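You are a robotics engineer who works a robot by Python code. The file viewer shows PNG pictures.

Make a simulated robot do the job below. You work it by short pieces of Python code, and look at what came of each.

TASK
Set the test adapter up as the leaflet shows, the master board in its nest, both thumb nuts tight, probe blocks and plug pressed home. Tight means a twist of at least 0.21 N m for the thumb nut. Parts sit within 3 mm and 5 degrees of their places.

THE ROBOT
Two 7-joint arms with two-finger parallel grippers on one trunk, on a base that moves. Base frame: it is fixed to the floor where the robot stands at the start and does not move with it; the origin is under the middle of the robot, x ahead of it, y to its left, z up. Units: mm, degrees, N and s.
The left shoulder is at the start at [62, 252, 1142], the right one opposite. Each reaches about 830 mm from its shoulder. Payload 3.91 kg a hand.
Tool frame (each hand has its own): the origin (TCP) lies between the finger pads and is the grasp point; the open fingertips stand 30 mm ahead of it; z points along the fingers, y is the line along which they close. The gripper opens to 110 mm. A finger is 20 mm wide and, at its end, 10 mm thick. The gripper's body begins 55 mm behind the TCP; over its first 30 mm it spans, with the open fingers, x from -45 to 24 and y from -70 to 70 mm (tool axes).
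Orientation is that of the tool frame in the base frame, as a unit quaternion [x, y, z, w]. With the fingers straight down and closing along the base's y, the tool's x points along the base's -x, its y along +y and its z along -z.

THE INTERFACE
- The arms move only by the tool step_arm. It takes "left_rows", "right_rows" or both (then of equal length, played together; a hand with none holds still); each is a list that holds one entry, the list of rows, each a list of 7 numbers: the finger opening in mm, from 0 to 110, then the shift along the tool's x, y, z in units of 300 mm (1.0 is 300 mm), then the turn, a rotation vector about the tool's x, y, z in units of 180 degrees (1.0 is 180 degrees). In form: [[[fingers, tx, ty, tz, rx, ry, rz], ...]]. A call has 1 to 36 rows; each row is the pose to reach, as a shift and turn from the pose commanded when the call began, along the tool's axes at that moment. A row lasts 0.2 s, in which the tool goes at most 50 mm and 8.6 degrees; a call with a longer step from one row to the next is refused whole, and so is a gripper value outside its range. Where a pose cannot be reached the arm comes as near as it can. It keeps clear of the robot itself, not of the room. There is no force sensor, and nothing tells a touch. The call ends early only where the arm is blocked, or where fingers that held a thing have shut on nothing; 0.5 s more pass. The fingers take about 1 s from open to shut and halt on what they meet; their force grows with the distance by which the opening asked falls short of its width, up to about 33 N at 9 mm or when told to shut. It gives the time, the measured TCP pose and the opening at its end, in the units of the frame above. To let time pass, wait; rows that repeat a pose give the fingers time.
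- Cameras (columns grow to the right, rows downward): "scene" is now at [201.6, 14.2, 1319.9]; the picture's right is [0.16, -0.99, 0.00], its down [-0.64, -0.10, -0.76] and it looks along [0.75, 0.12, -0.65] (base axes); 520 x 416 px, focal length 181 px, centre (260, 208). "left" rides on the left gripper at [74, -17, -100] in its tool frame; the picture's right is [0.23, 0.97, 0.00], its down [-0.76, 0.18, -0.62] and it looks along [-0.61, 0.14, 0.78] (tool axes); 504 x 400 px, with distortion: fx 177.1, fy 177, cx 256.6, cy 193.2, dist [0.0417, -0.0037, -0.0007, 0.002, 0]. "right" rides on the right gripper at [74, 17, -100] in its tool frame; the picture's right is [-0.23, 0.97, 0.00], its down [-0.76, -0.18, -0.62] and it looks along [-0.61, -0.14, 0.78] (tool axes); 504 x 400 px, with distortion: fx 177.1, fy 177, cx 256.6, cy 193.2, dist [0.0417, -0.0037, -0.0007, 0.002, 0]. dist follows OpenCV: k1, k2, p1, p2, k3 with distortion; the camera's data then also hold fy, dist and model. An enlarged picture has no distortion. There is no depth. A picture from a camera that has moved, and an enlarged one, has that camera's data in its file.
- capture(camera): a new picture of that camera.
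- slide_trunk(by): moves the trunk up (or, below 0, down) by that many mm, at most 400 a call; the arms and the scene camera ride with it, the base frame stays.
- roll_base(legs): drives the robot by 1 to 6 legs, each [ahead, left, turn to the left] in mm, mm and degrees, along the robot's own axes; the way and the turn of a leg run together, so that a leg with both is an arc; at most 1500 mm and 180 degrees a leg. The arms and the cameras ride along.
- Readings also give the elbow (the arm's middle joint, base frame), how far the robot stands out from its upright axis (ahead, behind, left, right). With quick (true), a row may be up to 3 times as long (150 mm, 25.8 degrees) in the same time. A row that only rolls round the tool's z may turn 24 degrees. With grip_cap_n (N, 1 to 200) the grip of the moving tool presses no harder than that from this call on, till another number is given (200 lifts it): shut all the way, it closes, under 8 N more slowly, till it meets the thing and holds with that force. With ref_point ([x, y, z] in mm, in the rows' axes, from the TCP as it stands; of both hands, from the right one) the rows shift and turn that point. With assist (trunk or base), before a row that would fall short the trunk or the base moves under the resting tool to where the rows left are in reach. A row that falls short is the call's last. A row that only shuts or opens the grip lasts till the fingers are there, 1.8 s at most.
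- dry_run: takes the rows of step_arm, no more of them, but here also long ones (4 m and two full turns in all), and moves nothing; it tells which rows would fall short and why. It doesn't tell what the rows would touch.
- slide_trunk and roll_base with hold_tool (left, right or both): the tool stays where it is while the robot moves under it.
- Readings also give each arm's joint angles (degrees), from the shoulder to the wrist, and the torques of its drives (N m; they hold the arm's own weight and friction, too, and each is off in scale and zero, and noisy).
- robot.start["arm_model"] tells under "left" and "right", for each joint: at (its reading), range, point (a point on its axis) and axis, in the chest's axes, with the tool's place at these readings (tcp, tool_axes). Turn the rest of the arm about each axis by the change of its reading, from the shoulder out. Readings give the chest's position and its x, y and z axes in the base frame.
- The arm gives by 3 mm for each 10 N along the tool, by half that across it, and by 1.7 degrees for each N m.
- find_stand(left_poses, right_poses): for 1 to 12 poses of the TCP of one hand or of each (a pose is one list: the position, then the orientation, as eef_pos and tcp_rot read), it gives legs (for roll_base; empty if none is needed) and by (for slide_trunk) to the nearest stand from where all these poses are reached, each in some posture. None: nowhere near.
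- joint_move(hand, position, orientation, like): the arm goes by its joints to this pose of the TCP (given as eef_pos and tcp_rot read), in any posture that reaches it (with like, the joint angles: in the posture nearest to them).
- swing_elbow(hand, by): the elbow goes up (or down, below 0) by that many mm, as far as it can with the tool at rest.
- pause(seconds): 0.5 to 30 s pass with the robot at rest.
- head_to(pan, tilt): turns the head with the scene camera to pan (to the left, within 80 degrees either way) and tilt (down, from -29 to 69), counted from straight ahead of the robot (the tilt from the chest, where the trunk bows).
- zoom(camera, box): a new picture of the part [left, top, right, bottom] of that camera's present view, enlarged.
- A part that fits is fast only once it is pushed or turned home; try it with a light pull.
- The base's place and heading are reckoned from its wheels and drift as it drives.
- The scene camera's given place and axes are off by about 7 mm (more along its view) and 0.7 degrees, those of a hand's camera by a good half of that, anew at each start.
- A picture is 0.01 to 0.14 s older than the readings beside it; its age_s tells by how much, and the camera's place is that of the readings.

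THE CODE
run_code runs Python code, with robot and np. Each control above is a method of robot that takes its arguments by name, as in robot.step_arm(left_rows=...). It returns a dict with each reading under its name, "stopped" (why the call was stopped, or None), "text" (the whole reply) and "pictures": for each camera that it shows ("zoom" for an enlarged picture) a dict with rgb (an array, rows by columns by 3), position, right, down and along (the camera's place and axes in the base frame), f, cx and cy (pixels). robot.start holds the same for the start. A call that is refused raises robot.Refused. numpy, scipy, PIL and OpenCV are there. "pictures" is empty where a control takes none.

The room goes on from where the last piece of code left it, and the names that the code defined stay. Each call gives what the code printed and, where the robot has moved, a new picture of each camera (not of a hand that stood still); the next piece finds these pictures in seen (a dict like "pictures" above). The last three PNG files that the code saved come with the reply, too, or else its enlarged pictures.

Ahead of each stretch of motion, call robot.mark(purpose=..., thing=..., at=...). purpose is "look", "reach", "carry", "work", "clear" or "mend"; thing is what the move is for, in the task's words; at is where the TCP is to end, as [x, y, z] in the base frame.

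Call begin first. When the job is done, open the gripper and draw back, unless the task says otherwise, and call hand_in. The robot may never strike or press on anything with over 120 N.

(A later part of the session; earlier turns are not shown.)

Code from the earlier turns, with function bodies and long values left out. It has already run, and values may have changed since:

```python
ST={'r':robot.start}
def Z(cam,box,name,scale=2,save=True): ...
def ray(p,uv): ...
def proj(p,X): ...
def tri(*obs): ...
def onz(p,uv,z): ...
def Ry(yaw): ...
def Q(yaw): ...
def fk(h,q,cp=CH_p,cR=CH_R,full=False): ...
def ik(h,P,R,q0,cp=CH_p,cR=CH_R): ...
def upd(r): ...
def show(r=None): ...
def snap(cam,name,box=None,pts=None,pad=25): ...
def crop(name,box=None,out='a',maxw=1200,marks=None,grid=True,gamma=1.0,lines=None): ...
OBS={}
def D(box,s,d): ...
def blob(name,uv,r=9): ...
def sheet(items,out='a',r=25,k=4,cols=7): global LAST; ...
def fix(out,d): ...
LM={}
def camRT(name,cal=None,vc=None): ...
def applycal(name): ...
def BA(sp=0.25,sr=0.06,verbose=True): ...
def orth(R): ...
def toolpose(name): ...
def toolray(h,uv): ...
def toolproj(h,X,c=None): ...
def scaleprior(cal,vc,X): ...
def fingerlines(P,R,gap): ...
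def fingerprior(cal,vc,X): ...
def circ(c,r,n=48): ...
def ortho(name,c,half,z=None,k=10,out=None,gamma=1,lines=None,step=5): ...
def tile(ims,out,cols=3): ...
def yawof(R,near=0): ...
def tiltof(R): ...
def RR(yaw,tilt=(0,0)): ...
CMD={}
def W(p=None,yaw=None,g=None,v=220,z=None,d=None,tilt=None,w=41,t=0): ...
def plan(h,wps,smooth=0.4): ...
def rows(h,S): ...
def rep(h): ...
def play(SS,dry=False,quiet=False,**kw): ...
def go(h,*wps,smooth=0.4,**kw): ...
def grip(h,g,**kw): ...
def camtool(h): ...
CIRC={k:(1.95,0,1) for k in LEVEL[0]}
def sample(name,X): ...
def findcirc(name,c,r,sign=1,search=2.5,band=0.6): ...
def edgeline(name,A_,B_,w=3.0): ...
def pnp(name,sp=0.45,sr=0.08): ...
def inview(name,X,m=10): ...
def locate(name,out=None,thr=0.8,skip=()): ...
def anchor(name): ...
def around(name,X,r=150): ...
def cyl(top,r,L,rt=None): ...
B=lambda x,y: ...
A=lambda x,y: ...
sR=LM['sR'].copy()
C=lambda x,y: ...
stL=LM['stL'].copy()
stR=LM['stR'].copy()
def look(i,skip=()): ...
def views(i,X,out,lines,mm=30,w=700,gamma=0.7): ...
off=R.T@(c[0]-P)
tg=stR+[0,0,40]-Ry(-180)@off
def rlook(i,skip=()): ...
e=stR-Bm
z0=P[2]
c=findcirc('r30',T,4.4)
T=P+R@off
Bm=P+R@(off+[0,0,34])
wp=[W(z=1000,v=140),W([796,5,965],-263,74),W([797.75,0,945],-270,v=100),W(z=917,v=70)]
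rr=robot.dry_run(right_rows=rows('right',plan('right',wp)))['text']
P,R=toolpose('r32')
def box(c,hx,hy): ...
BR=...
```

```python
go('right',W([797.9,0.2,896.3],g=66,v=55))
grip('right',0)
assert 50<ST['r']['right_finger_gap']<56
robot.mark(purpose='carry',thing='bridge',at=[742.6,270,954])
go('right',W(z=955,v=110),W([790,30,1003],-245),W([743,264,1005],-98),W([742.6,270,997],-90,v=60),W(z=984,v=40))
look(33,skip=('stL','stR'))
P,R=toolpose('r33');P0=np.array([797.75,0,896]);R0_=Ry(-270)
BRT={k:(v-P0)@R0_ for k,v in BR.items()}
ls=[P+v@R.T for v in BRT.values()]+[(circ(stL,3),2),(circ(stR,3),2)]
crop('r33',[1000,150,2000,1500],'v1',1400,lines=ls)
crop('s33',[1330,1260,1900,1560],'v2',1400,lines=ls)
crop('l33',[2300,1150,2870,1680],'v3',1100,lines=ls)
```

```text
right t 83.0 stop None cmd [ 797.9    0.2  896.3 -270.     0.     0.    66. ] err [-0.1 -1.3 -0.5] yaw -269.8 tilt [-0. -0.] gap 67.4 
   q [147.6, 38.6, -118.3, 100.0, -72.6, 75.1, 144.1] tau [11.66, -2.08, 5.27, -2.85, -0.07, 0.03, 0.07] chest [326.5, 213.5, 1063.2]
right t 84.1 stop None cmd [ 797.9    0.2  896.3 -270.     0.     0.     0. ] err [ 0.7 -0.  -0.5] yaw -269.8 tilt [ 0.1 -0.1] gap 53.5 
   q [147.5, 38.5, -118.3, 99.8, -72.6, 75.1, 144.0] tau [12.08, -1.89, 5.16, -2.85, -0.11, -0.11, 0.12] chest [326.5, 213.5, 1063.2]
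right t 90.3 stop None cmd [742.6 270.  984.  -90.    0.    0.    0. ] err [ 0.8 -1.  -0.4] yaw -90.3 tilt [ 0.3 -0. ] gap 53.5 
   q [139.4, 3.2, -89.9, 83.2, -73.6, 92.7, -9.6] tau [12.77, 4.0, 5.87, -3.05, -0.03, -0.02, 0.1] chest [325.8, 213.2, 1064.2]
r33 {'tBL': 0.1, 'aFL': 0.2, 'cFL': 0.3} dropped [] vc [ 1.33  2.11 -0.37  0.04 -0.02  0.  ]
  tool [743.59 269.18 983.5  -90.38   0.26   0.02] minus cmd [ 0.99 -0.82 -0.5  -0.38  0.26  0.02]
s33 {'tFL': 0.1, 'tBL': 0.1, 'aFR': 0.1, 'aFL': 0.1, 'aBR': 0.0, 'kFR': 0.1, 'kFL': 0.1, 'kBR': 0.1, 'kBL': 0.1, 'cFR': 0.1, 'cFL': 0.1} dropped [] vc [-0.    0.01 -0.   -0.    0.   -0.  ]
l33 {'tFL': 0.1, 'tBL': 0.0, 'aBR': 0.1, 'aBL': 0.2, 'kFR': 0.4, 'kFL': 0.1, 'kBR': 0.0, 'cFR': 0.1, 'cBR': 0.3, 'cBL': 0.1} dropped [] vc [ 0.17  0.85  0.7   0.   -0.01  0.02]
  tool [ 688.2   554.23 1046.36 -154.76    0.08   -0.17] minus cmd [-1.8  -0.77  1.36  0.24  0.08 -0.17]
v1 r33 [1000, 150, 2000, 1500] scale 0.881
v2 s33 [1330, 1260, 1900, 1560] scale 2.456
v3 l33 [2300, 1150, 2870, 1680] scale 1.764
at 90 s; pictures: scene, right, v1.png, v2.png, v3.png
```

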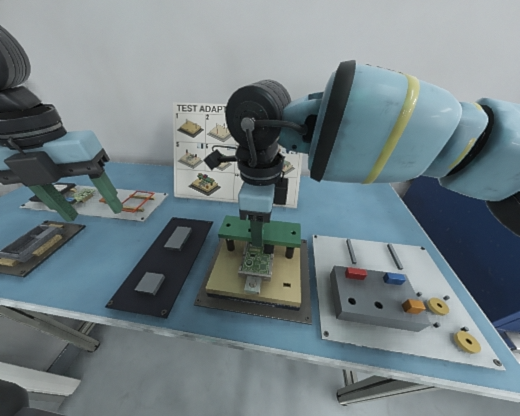

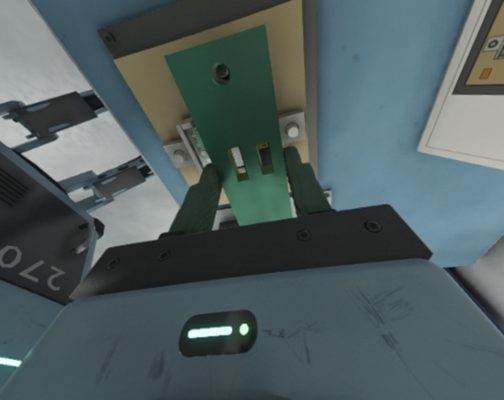

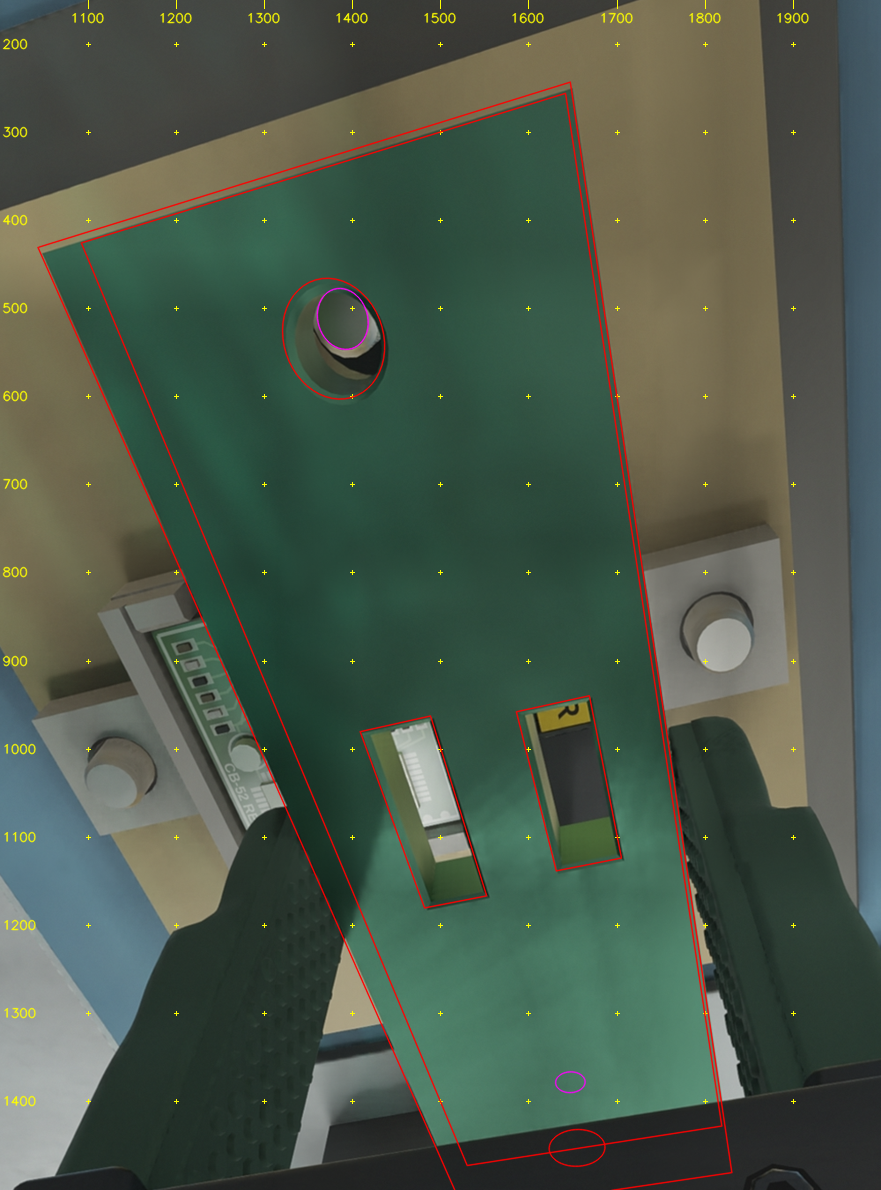

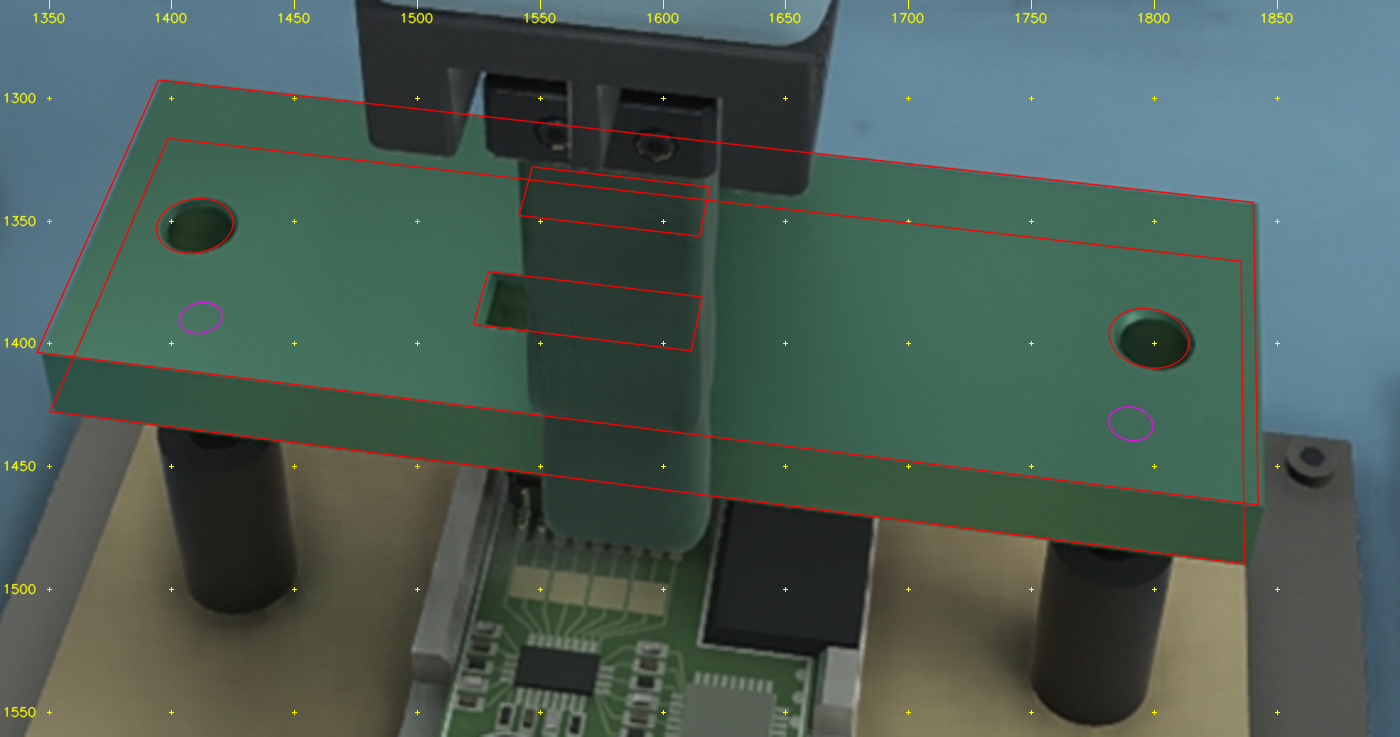

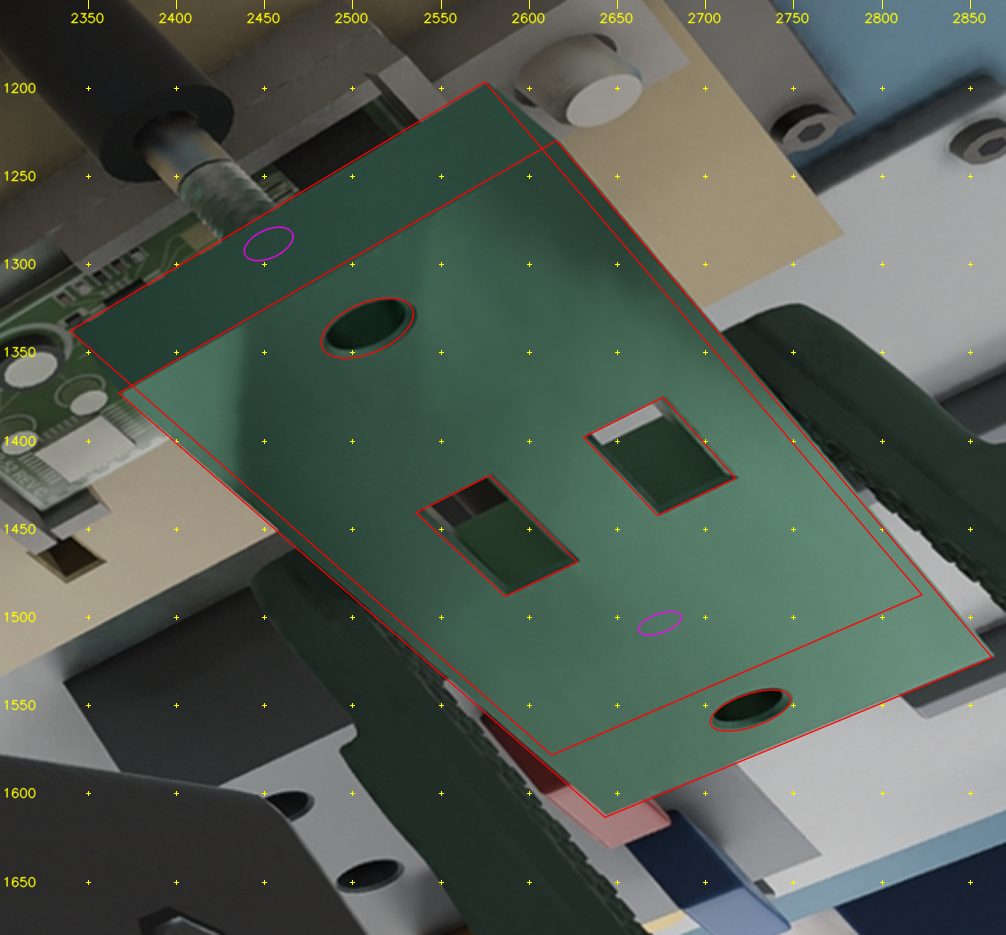

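```python
for k in BRT: BRT[k]=BRT[k]+[-0.55,0,0.2]
def brerr(P,R):
    a=P+R@BRT['hR'][:-1].mean(0);b=P+R@BRT['hL'][:-1].mean(0);ea=stL-a;eb=stR-b
    dy=-np.degrees((ea[0]-eb[0])/132);print('L',ea.round(2),'R',eb.round(2),'dyaw',round(dy,2));return (ea+eb)/2,dy
e,dy=brerr(P,R)
go('right',W(d=[0.85*e[0],0.85*e[1],-2.5],yaw=CMD['right'][3]+0.8*dy,tilt=(-0.15,0),v=10))
P,R=rlook(34,('stL','stR'));e,dy=brerr(P,R);assert np.abs(e[:2]).max()<1.2 and abs(dy)<0.5
go('right',W(d=[0.8*e[0],0.8*e[1],-1],yaw=CMD['right'][3]+0.8*dy,t=0.25),W(d=[0,0,-9],v=18));z0=P[2]
P,R=rlook(35,('stL','stR'));e,dy=brerr(P,R)
snap('scene','s35',[100,170,340,340]);locate('s35')
ls=[P+v@R.T for v in BRT.values()]
crop('s35',[1330,1260,1900,1560],'v2',1400,lines=ls)
```

```text
L [ -1.44   1.39 -17.38] R [ -0.52   1.05 -16.86] dyaw 0.4
right t 91.3 stop None cmd [741.8 271.  981.5 -89.7  -0.1   0.    0. ] err [ 0.3 -0.4 -0.2] yaw -89.8 tilt [-0.2 -0. ] gap 53.5 
   q [139.4, 2.8, -90.1, 83.0, -73.7, 92.9, -9.9] tau [12.72, 3.08, 5.95, -3.25, -0.05, 0.02, 0.08] chest [325.8, 213.2, 1064.2]
r34 {'aFL': 0.3, 'cFL': 0.4} dropped [] vc [ 0.05  1.81 -0.16  0.02  0.   -0.01]
  tool [743.05 270.2  982.13 -89.93  -0.22  -0.01] minus cmd [ 1.28 -0.84  0.63 -0.25 -0.07 -0.01]
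L [ -0.38   0.54 -15.46] R [ -0.51   0.2  -16.06] dyaw -0.05
right t 92.7 stop None cmd [741.4 271.3 971.5 -89.7  -0.1   0.    0. ] err [ 0.3 -0.5 -0.3] yaw -89.8 tilt [-0.2 -0. ] gap 53.5 
   q [138.5, 2.9, -90.7, 83.8, -74.5, 92.0, -9.3] tau [12.68, 3.13, 6.01, -2.92, 0.01, 0.01, 0.07] chest [325.8, 213.2, 1064.2]
r35 {'aFL': 0.3, 'cFL': 0.2} dropped [] vc [ 0.99  2.46 -0.27  0.05 -0.02 -0.03]
  tool [741.19 271.27 970.59 -89.88  -0.2   -0.02] minus cmd [-0.22 -0.06 -0.91 -0.15 -0.05 -0.02]
L [ 1.53 -0.54 -3.94] R [ 1.28 -0.88 -4.49] dyaw -0.11
s35 {'tFL': 0.0, 'tBL': 0.1, 'aFR': 0.0, 'aFL': 0.1, 'aBR': 0.0, 'kFR': 0.1, 'kFL': 0.0, 'kBR': 0.1, 'kBL': 0.0, 'cFR': 0.1, 'cFL': 0.2} dropped [] vc [ 0.05  0.02  0.04  0.   -0.   -0.  ]
v2 s35 [1330, 1260, 1900, 1560] scale 2.456
at 93 s; pictures: scene, right, v2.png
```

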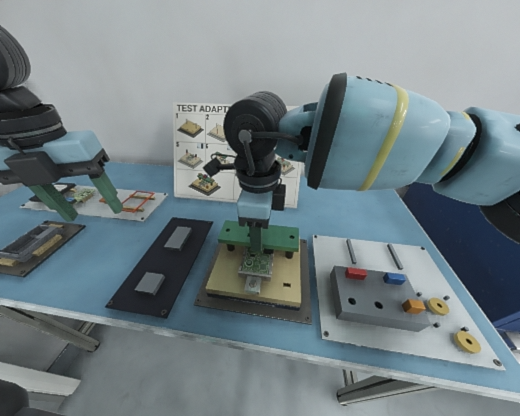

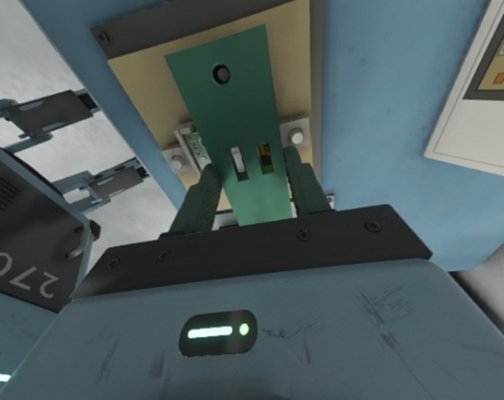

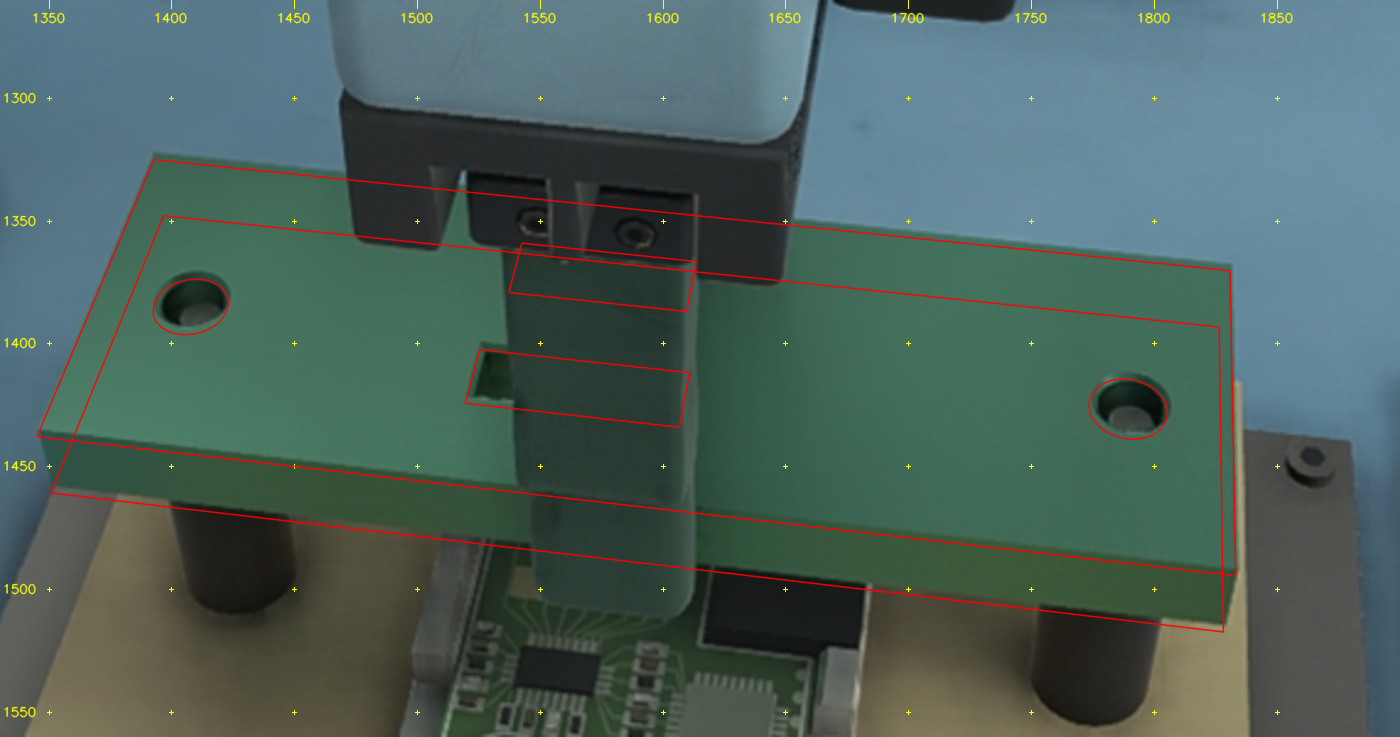

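```python
OBS['r35']={};OBS['r34']={}
go('right',W(d=[0,0,-17.6],v=24))
look(36)
crop('s36',[1330,1300,1900,1600],'v2',1400,lines=[box([742.65,270,935],27,80),(circ(stL,3),2),(circ(stR,3),2)])
snap('scene','s36t',[380,270,515,375]);locate('s36t')
tile([crop('r26',around('r26',LM['n2'],260),None,800,lines=cyl(LM['n2'],17,14)),crop('r26',around('r26',LM['n1'],260),None,800,lines=cyl(LM['n1'],17,10)),crop('r31',[2700,150,3032,500],None,800)],'v3')
Z('scene',[243,135,273,160],'v4',1.5)
```

```text
right t 94.0 stop None cmd [741.4 271.3 953.9 -89.7  -0.1   0.    0. ] err [ 0.3  0.8 10.5] yaw -89.8 tilt [-0.2 -0.6] gap 53.5 
   q [137.9, 2.9, -91.1, 84.4, -75.5, 91.3, -9.0] tau [7.21, 0.56, 0.76, 0.18, 0.44, -0.12, 0.16] chest [326.1, 213.8, 1065.8]
r36 {'aFL': 0.5, 'cFL': 0.5} dropped [] vc [ 0.37  1.49 -0.53  0.01 -0.   -0.01]
  tool [741.85 271.2  965.07 -89.9   -0.21  -0.6 ] minus cmd [ 0.43 -0.13 11.17 -0.18 -0.06 -0.6 ]
s36 {'tFL': 0.1, 'tBL': 0.1, 'aFR': 0.0, 'aFL': 0.1, 'aBR': 0.1, 'kFR': 0.1, 'kFL': 0.0, 'kBR': 0.1, 'kBL': 0.0, 'stL': 0.1, 'stR': 0.2, 'cFR': 0.2, 'cFL': 0.2} dropped [] vc [-0.02 -0.02  0.01  0.    0.   -0.  ]
l36 {'tFL': 0.1, 'tBL': 0.2, 'aBR': 0.1, 'aBL': 0.2, 'kFR': 0.2, 'kFL': 0.1, 'kBR': 0.0, 'cFR': 0.1, 'cBR': 0.3, 'cBL': 0.2} dropped [] vc [ 1.22 -0.02  0.24  0.03 -0.02  0.04]
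  tool [ 687.08  554.07 1046.73 -154.76    0.08   -0.24] minus cmd [-2.92 -0.93  1.73  0.24  0.08 -0.24]
v2 s36 [1330, 1300, 1900, 1600] scale 2.456
s36t {'tFR': 0.1, 'n1': 0.1, 'n2': 0.1} dropped [] vc [-0.04  0.04  0.01 -0.    0.01  0.  ]
at 94 s; pictures: scene, right, v2.png, v4.png
```

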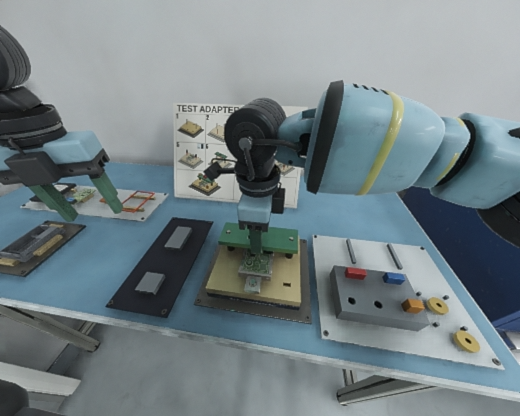

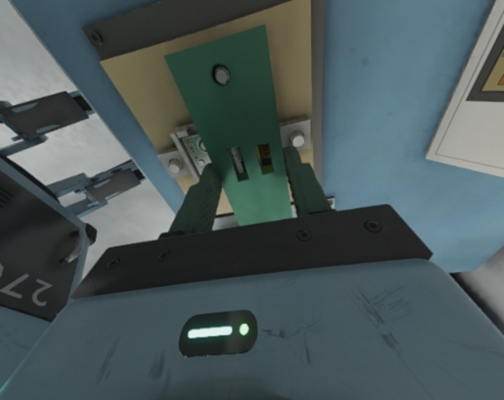

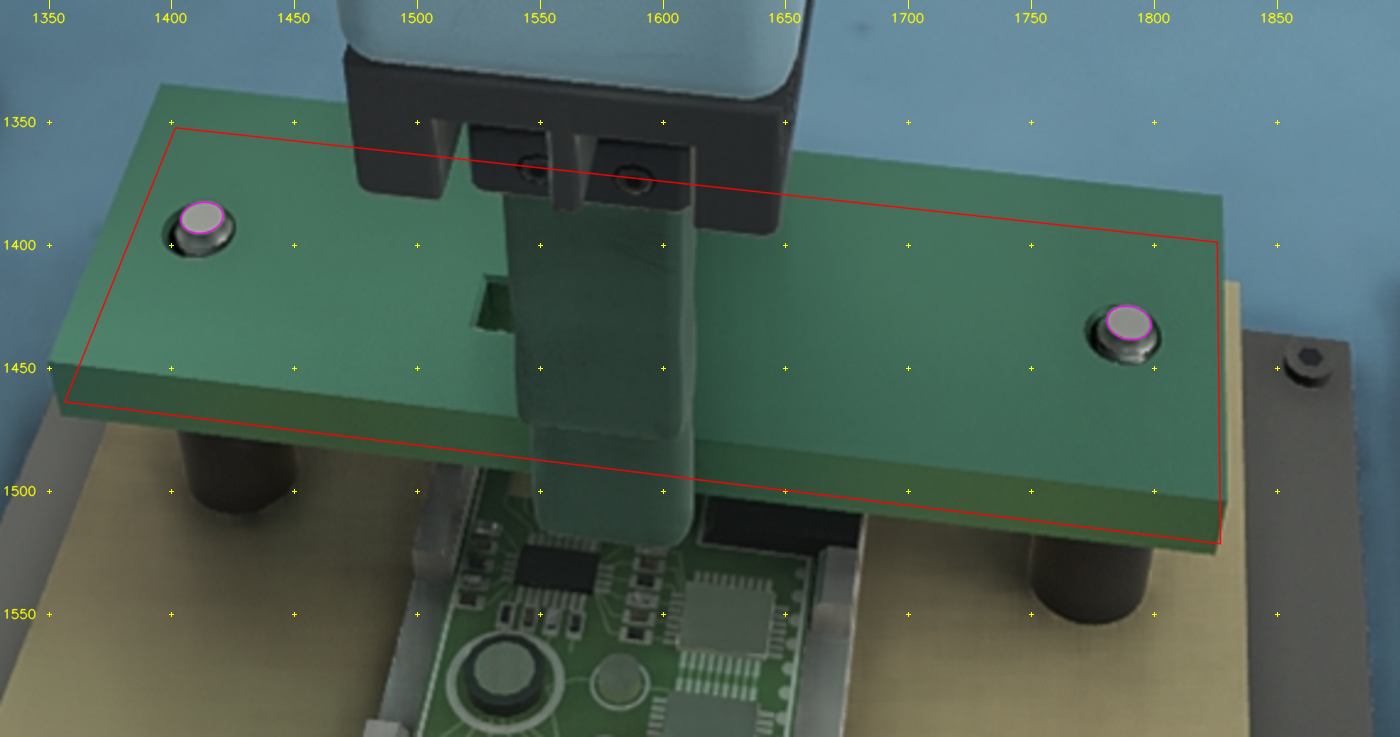

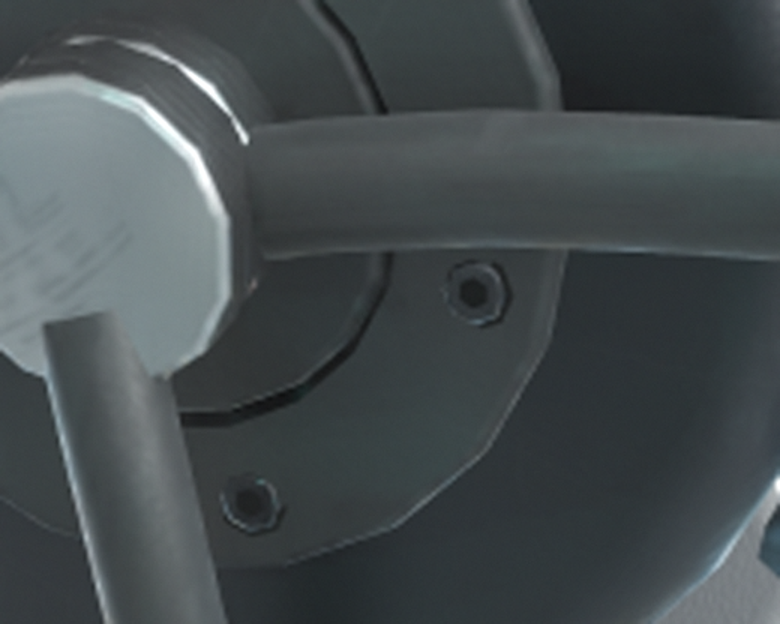

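```python
zt=945.8
tile([ortho(n,[*s[:2],zt],9,k=24,step=2,gamma=0.6,lines=[circ([*s[:2],zt],5.3)]) for s in(stL,stR) for n in('r36','s36','l36')],'v1')
print(proj('l33',stL-[0,0,12]),proj('l33',stL-[0,0,14]))
crop('l23',[2330,1170,2500,1330],'v2',700,lines=[circ(stL-[0,0,13],4)])
```

```text
[2422.52553746 1257.18671297] [2417.77265732 1252.20686658]
v2 l23 [2330, 1170, 2500, 1330] scale 3.719
at 94 s; pictures: v1.png, v2.png
```

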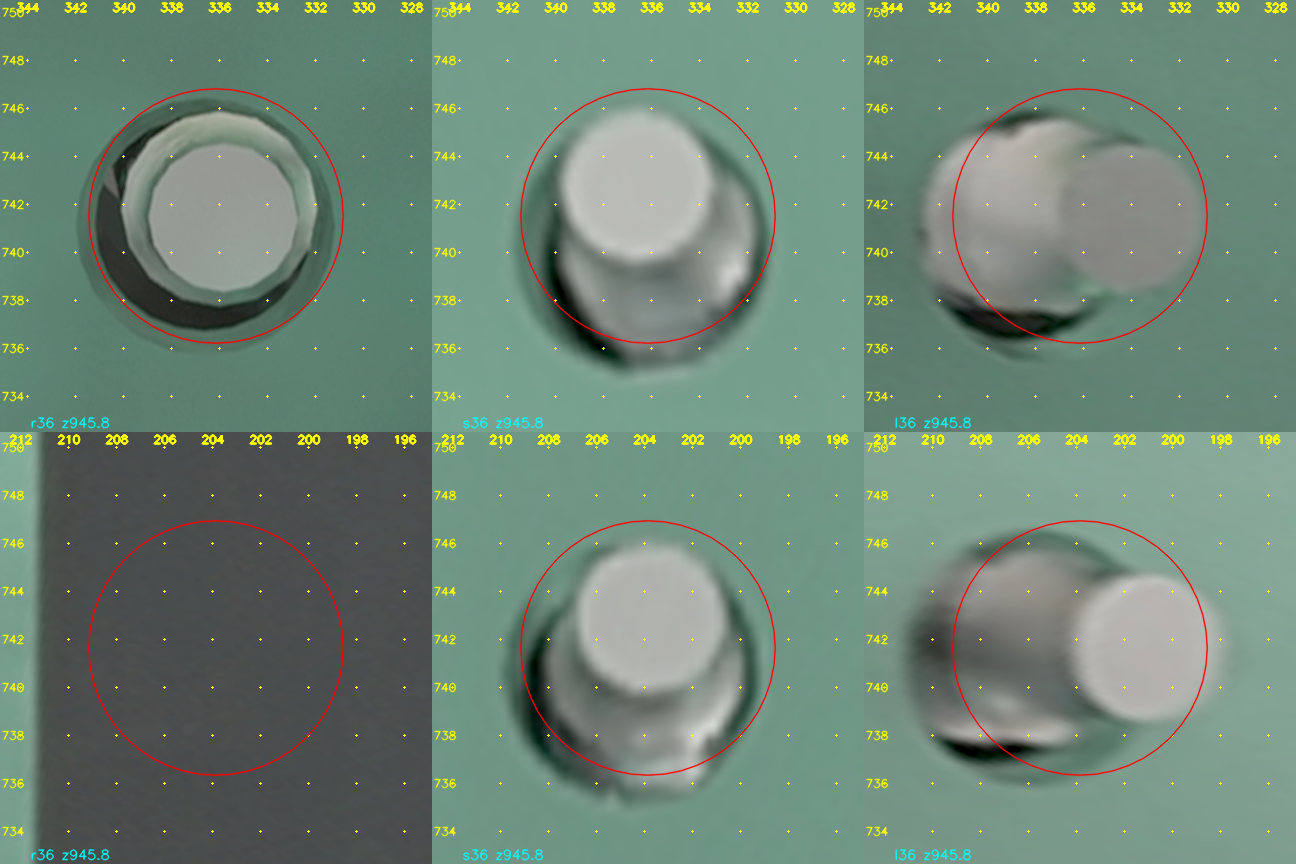

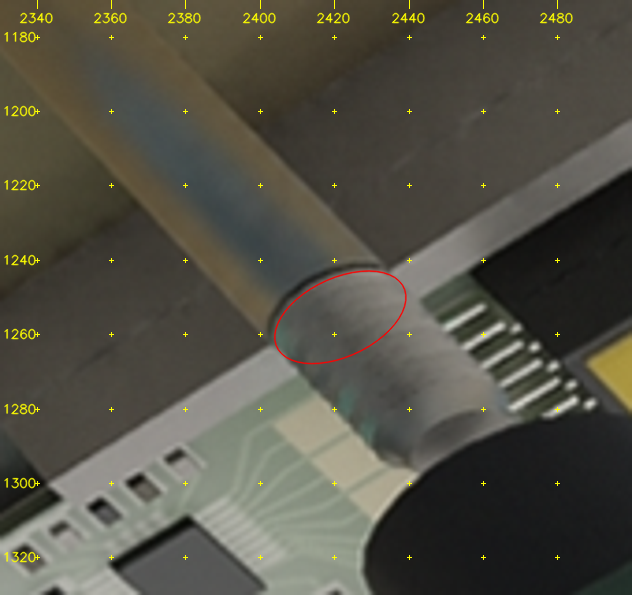

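```python
robot.mark(purpose='mend',thing='bridge',at=[742.6,270.5,954])
OBS['r36']={}
go('right',W(d=[0,0,9.5],v=30),W(d=[0.6,-0.7,1.0],t=0.4),W(d=[0,0,-4.5],v=12))
snap('scene','s37',[100,170,340,340]);locate('s37');snap('right','r37',[0,0,504,235]);locate('r37')
tile([crop('s37',[1330,1300,1900,1600],None,1000,lines=[box([742.65,270,940.5],27,80)]),ortho('r37',stL,9,k=24,step=2,gamma=0.6)],'v2')
```

```text
right t 95.8 stop None cmd [742.  270.6 959.9 -89.7  -0.1   0.    0. ] err [-0.1  1.5  4.5] yaw -89.8 tilt [-0.2 -0.3] gap 53.5 
   q [137.8, 3.0, -91.0, 84.3, -75.3, 91.4, -9.1] tau [9.58, 3.49, 2.77, -1.59, -0.16, 0.22, 0.09] chest [326.6, 214.2, 1065.7]
s37 {'tFL': 0.1, 'tBL': 0.1, 'aFR': 0.1, 'aFL': 0.1, 'aBR': 0.0, 'kFR': 0.1, 'kFL': 0.0, 'kBR': 0.2, 'kBL': 0.0, 'stL': 0.2, 'stR': 0.2, 'cFR': 0.1, 'cFL': 0.2} dropped [] vc [ 0.01 -0.03  0.02  0.    0.   -0.  ]
r37 {'aFL': 0.4, 'cFL': 0.4} dropped [] vc [ 0.48  0.87 -0.36  0.02  0.   -0.01]
  tool [741.68 271.3  964.68 -89.9   -0.25  -0.27] minus cmd [-0.33  0.67  4.78 -0.18 -0.1  -0.27]
at 96 s; pictures: scene, v2.png
```

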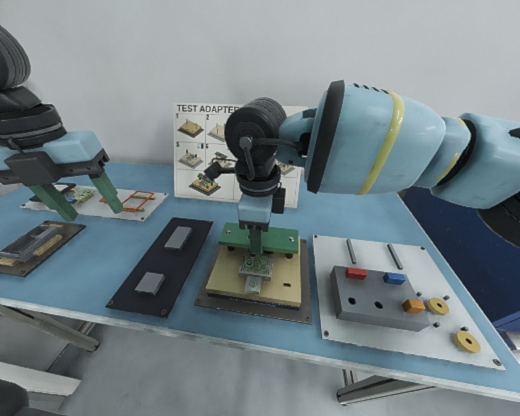

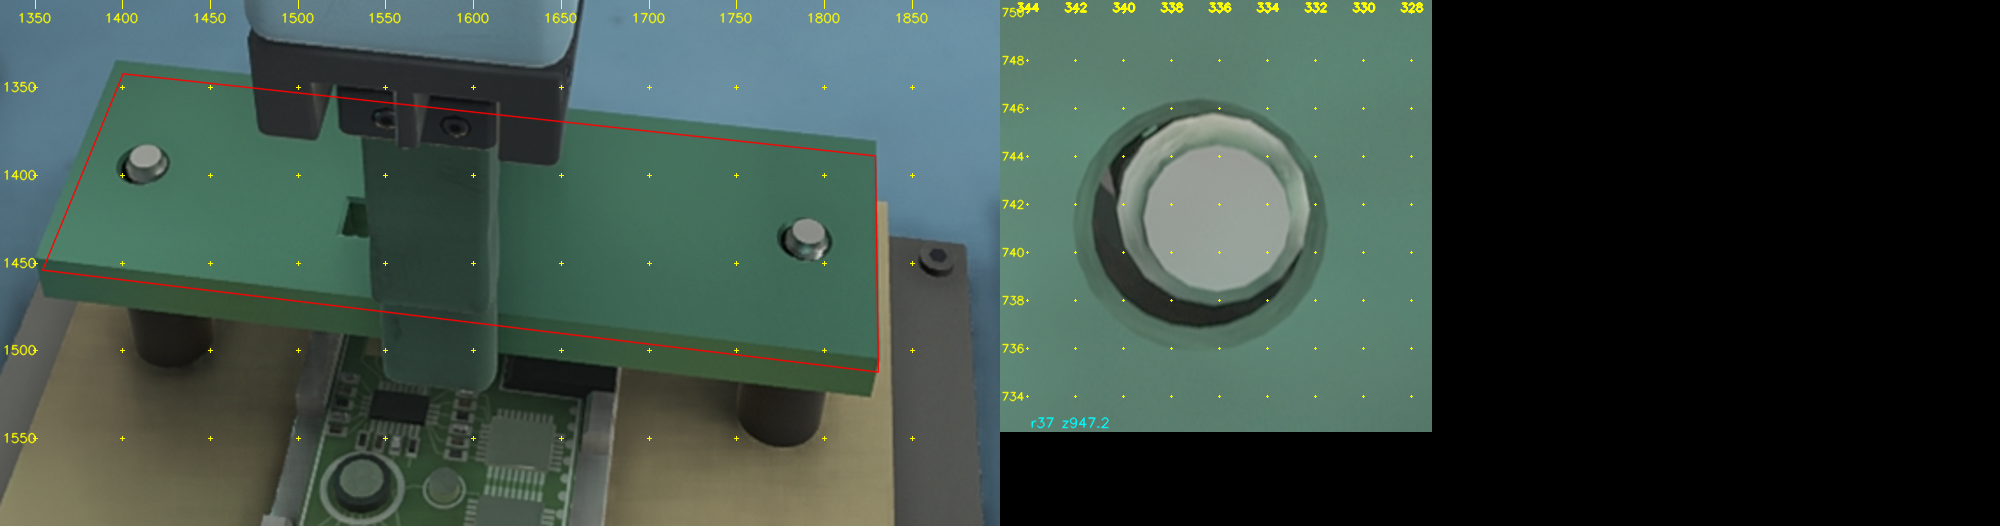

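```python
OBS['r37']={}
go('right',W(z=966.8,v=18))
snap('scene','s38',[100,170,340,340]);locate('s38');snap('right','r38',[0,0,504,235]);locate('r38');snap('left','l38',[220,40,504,270]);locate('l38')
zt=947.2
tile([ortho(n,[*s[:2],zt],8,k=24,step=2,gamma=0.6,lines=[circ([*s[:2],zt],5.3)]) for s in(stL,stR) for n in('r38','s38','l38')],'v1')
```

```text
right t 96.9 stop None cmd [742.  270.6 966.8 -89.7  -0.1   0.    0. ] err [ 1.2 -0.3 -0.1] yaw -89.7 tilt [-0.2 -0.2] gap 53.5 
   q [137.9, 3.1, -90.8, 84.1, -75.0, 91.8, -9.3] tau [13.22, 2.79, 6.16, -3.09, 0.03, 0.09, 0.09] chest [327.1, 213.8, 1064.0]
s38 {'tFL': 0.1, 'tBL': 0.1, 'aFR': 0.0, 'aFL': 0.0, 'aBR': 0.1, 'kFR': 0.1, 'kFL': 0.1, 'kBR': 0.1, 'kBL': 0.1, 'stL': 0.4, 'stR': 0.2, 'cFR': 0.0, 'cFL': 0.3} dropped [] vc [-0.    0.11 -0.02 -0.01 -0.   -0.  ]
r38 {'aFL': 0.2, 'stL': 0.1, 'cFL': 0.1} dropped [] vc [ 1.41  2.91 -0.21  0.02 -0.01  0.  ]
  tool [742.24 270.   966.28 -89.87  -0.21   0.03] minus cmd [ 0.22 -0.63 -0.52 -0.14 -0.06  0.03]
l38 {'tFL': 0.1, 'tBL': 0.2, 'aBR': 0.1, 'aBL': 0.3, 'kFR': 0.3, 'kFL': 0.3, 'kBR': 0.1, 'stL': 0.4, 'stR': 0.2, 'cFR': 0.1, 'cBR': 0.3, 'cBL': 0.2} dropped [] vc [ 0.56 -0.27  0.54  0.03  0.02  0.03]
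  tool [ 688.06  554.27 1046.38 -154.75    0.06   -0.2 ] minus cmd [-1.94 -0.73  1.38  0.25  0.06 -0.2 ]
at 97 s; pictures: scene, v1.png
```

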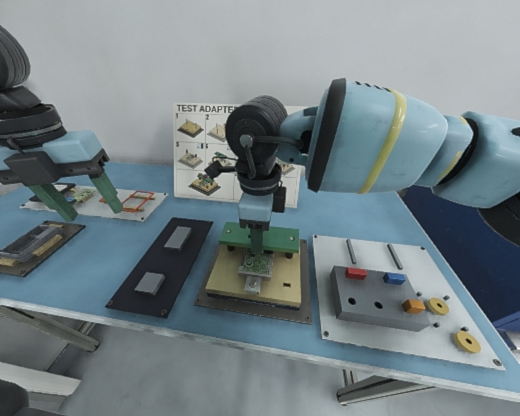

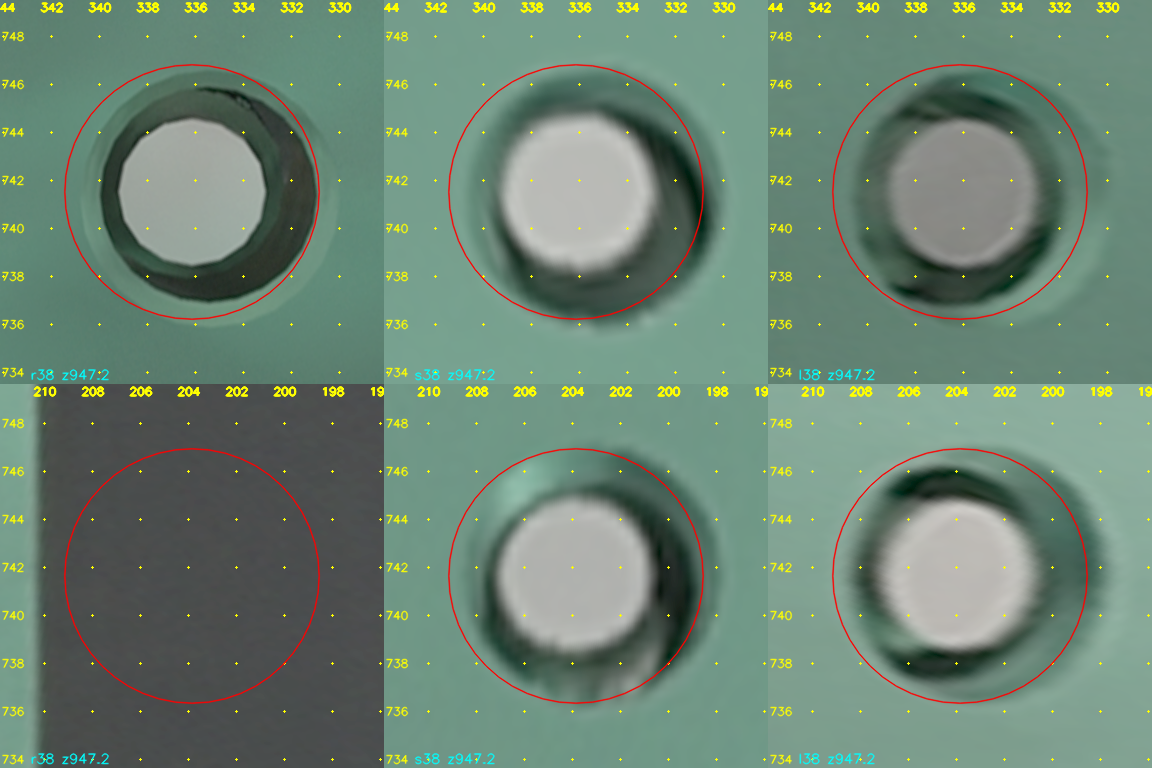

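```python
go('right',W(d=[0.1,0.35,-2.0],t=0.4),W(d=[0,0.45,-0.9],t=0.6),W(d=[0,-0.1,-3],t=0.4))
snap('scene','s39',[100,170,340,340]);locate('s39');snap('right','r39',[0,0,504,235]);locate('r39')
tile([crop('s39',[1330,1300,1900,1600],None,800,lines=[box([742.65,270,941.3],27,80)]),ortho('r39',stL,8,k=24,step=2,gamma=0.6)],'v2')
```

```text
right t 98.7 stop None cmd [742.1 271.3 960.9 -89.7  -0.1   0.    0. ] err [ 1.  -0.2  2.9] yaw -89.7 tilt [-0.2 -0.2] gap 53.5 
   q [137.7, 2.8, -90.9, 84.0, -75.3, 91.6, -9.3] tau [10.61, 1.91, 4.2, -2.18, -0.02, -0.1, 0.07] chest [326.7, 213.8, 1064.1]
s39 {'tFL': 0.1, 'tBL': 0.1, 'aFR': 0.1, 'aFL': 0.1, 'aBR': 0.1, 'kFR': 0.1, 'kFL': 0.1, 'kBR': 0.1, 'kBL': 0.1, 'stL': 0.2, 'stR': 0.2, 'cFR': 0.1, 'cFL': 0.2} dropped [] vc [ 0.04 -0.02  0.01  0.   -0.   -0.  ]
r39 {'aFL': 0.2, 'cFL': 0.2} dropped [] vc [ 0.56  1.47 -0.4   0.02 -0.01 -0.01]
  tool [742.17 271.35 963.89 -89.91  -0.17  -0.11] minus cmd [ 0.05  0.02  2.99 -0.19 -0.02 -0.11]
at 99 s; pictures: scene, v2.png
```

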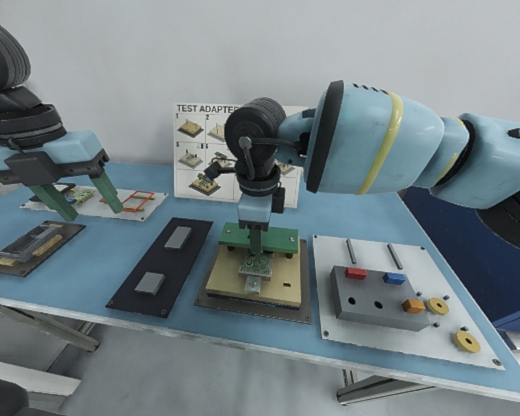

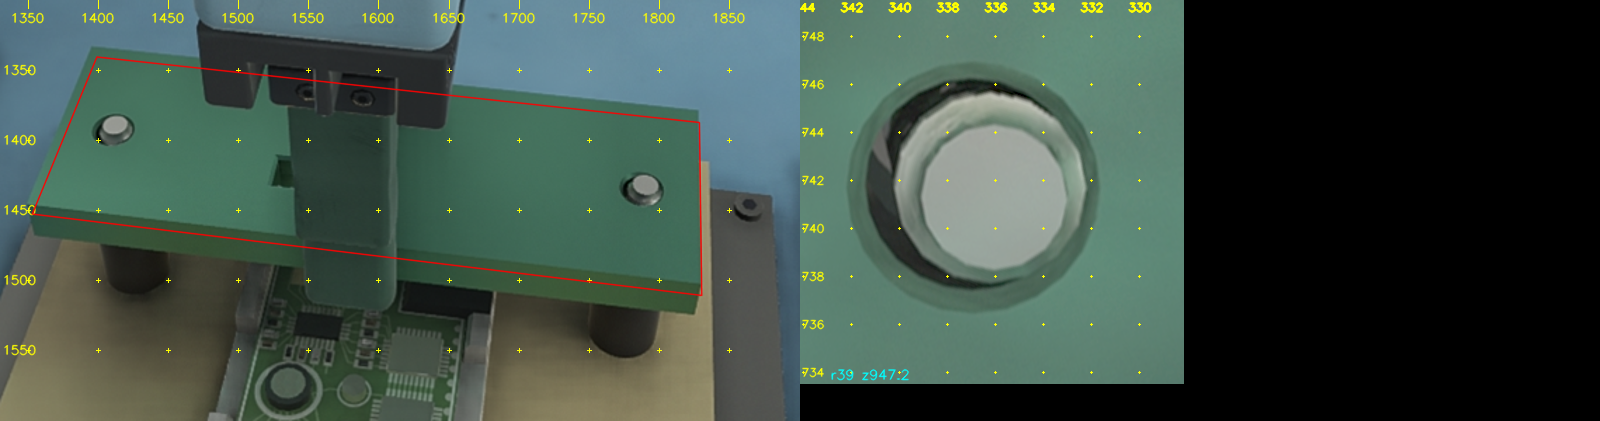

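```python
OBS['r39']={}
go('right',W(d=[-0.1,-1.4,0.6],t=0.9))
snap('scene','s40',[100,170,340,340]);locate('s40');snap('right','r40',[0,0,504,235]);locate('r40')
tile([crop('s40',[1330,1300,1900,1600],None,800,lines=[box([742.65,270,942],27,80)]),ortho('r40',stL,8,k=24,step=2,gamma=0.6)],'v2')
```

```text
right t 100.3 stop None cmd [742.  269.9 961.5 -89.7  -0.1   0.    0. ] err [-0.9 -0.4 -1.1] yaw -89.7 tilt [-0.2 -0.2] gap 53.5 
   q [137.4, 3.3, -91.1, 84.6, -75.5, 91.2, -9.1] tau [12.52, 5.43, 5.54, -2.63, -0.12, 0.43, 0.05] chest [327.1, 214.2, 1064.0]
s40 {'tFL': 0.1, 'tBL': 0.1, 'aFR': 0.1, 'aFL': 0.1, 'aBR': 0.1, 'kFR': 0.1, 'kFL': 0.1, 'kBR': 0.1, 'kBL': 0.1, 'stL': 0.3, 'stR': 0.3, 'cFR': 0.1, 'cFL': 0.2} dropped [] vc [-0.01 -0.   -0.02 -0.   -0.01 -0.01]
r40 {'aFL': 0.1, 'cFL': 0.1} dropped [] vc [ 0.38  1.26 -0.04  0.03 -0.   -0.02]
  tool [741.77 270.09 960.06 -89.89  -0.08  -0.03] minus cmd [-0.24  0.16 -1.44 -0.16  0.07 -0.03]
at 100 s; pictures: scene, right, v2.png
```

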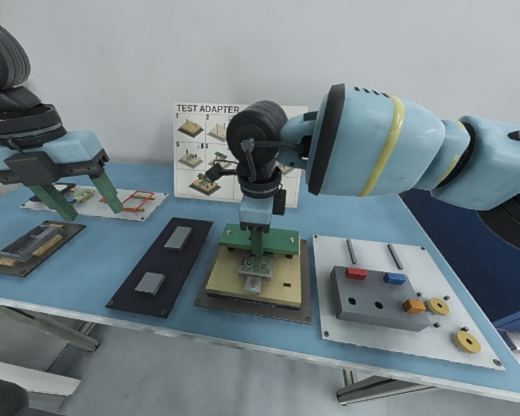

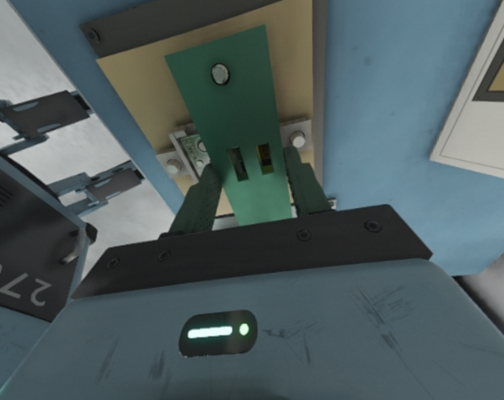

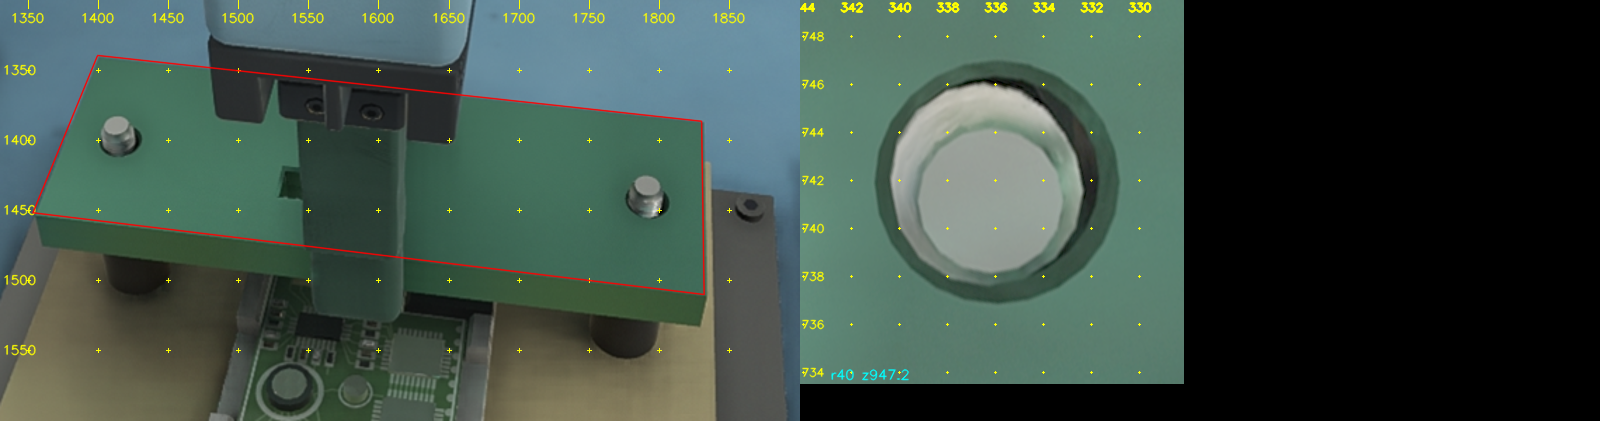

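```python
OBS['r40']={}
robot.mark(purpose='carry',thing='bridge',at=[742.3,270.6,954])
go('right',W(d=[0.1,0.9,-1.5],t=0.2),W(d=[0,0,-6.0],v=16))
look(41)
crop('s41',[1330,1300,1900,1600],'w1',1100,lines=[box([742.65,270,935],27,80),(circ(stL,3),2),(circ(stR,3),2)])
snap('scene','s41t',[380,270,515,375]);locate('s41t')
tile([crop('r26',around('r26',LM['n2'],170),None,700,lines=cyl(LM['n2'],17,14)),crop('r26',around('r26',LM['n1'],170),None,700,lines=cyl(LM['n1'],17,14)),ortho('r1',[660,-88,868.8],(50,45),k=6,step=10)],'w2')
```

```text
right t 101.5 stop None cmd [742.1 270.8 954.  -89.7  -0.1   0.    0. ] err [-0.1 -0.4  0.2] yaw -89.7 tilt [-0.2 -0.2] gap 53.5 
   q [137.7, 3.1, -92.5, 84.7, -75.1, 90.0, -9.2] tau [12.66, 4.07, 5.86, -2.81, -0.05, 0.1, 0.06] chest [327.2, 214.0, 1063.5]
r41 {'aFL': 0.2, 'cFL': 0.2} dropped [] vc [ 0.43  1.66 -0.29  0.03 -0.   -0.02]
  tool [742.07 270.38 953.66 -89.88  -0.14  -0.1 ] minus cmd [-0.05 -0.45 -0.34 -0.15  0.01 -0.1 ]
s41 {'tFL': 0.0, 'tBL': 0.1, 'aFR': 0.1, 'aFL': 0.1, 'aBR': 0.1, 'kFR': 0.0, 'kFL': 0.1, 'kBR': 0.1, 'kBL': 0.1, 'stL': 0.3, 'stR': 0.2, 'cFR': 0.1, 'cFL': 0.3} dropped [] vc [-0.01  0.02  0.03 -0.   -0.   -0.  ]
l41 {'tFL': 0.1, 'tBL': 0.3, 'aBR': 0.2, 'aBL': 0.3, 'kFR': 0.2, 'kFL': 0.2, 'kBR': 0.0, 'cFR': 0.1, 'cBR': 0.3, 'cBL': 0.2} dropped [] vc [ 0.56 -0.23  0.61  0.04  0.01  0.03]
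  tool [ 688.06  554.41 1046.36 -154.75    0.06   -0.2 ] minus cmd [-1.94 -0.59  1.36  0.25  0.06 -0.2 ]
w1 s41 [1330, 1300, 1900, 1600] scale 1.93
s41t {'tFR': 0.1, 'n1': 0.1, 'n2': 0.1} dropped [] vc [-0.03  0.04  0.04 -0.    0.    0.  ]
at 102 s; pictures: scene, right, w1.png, w2.png
```

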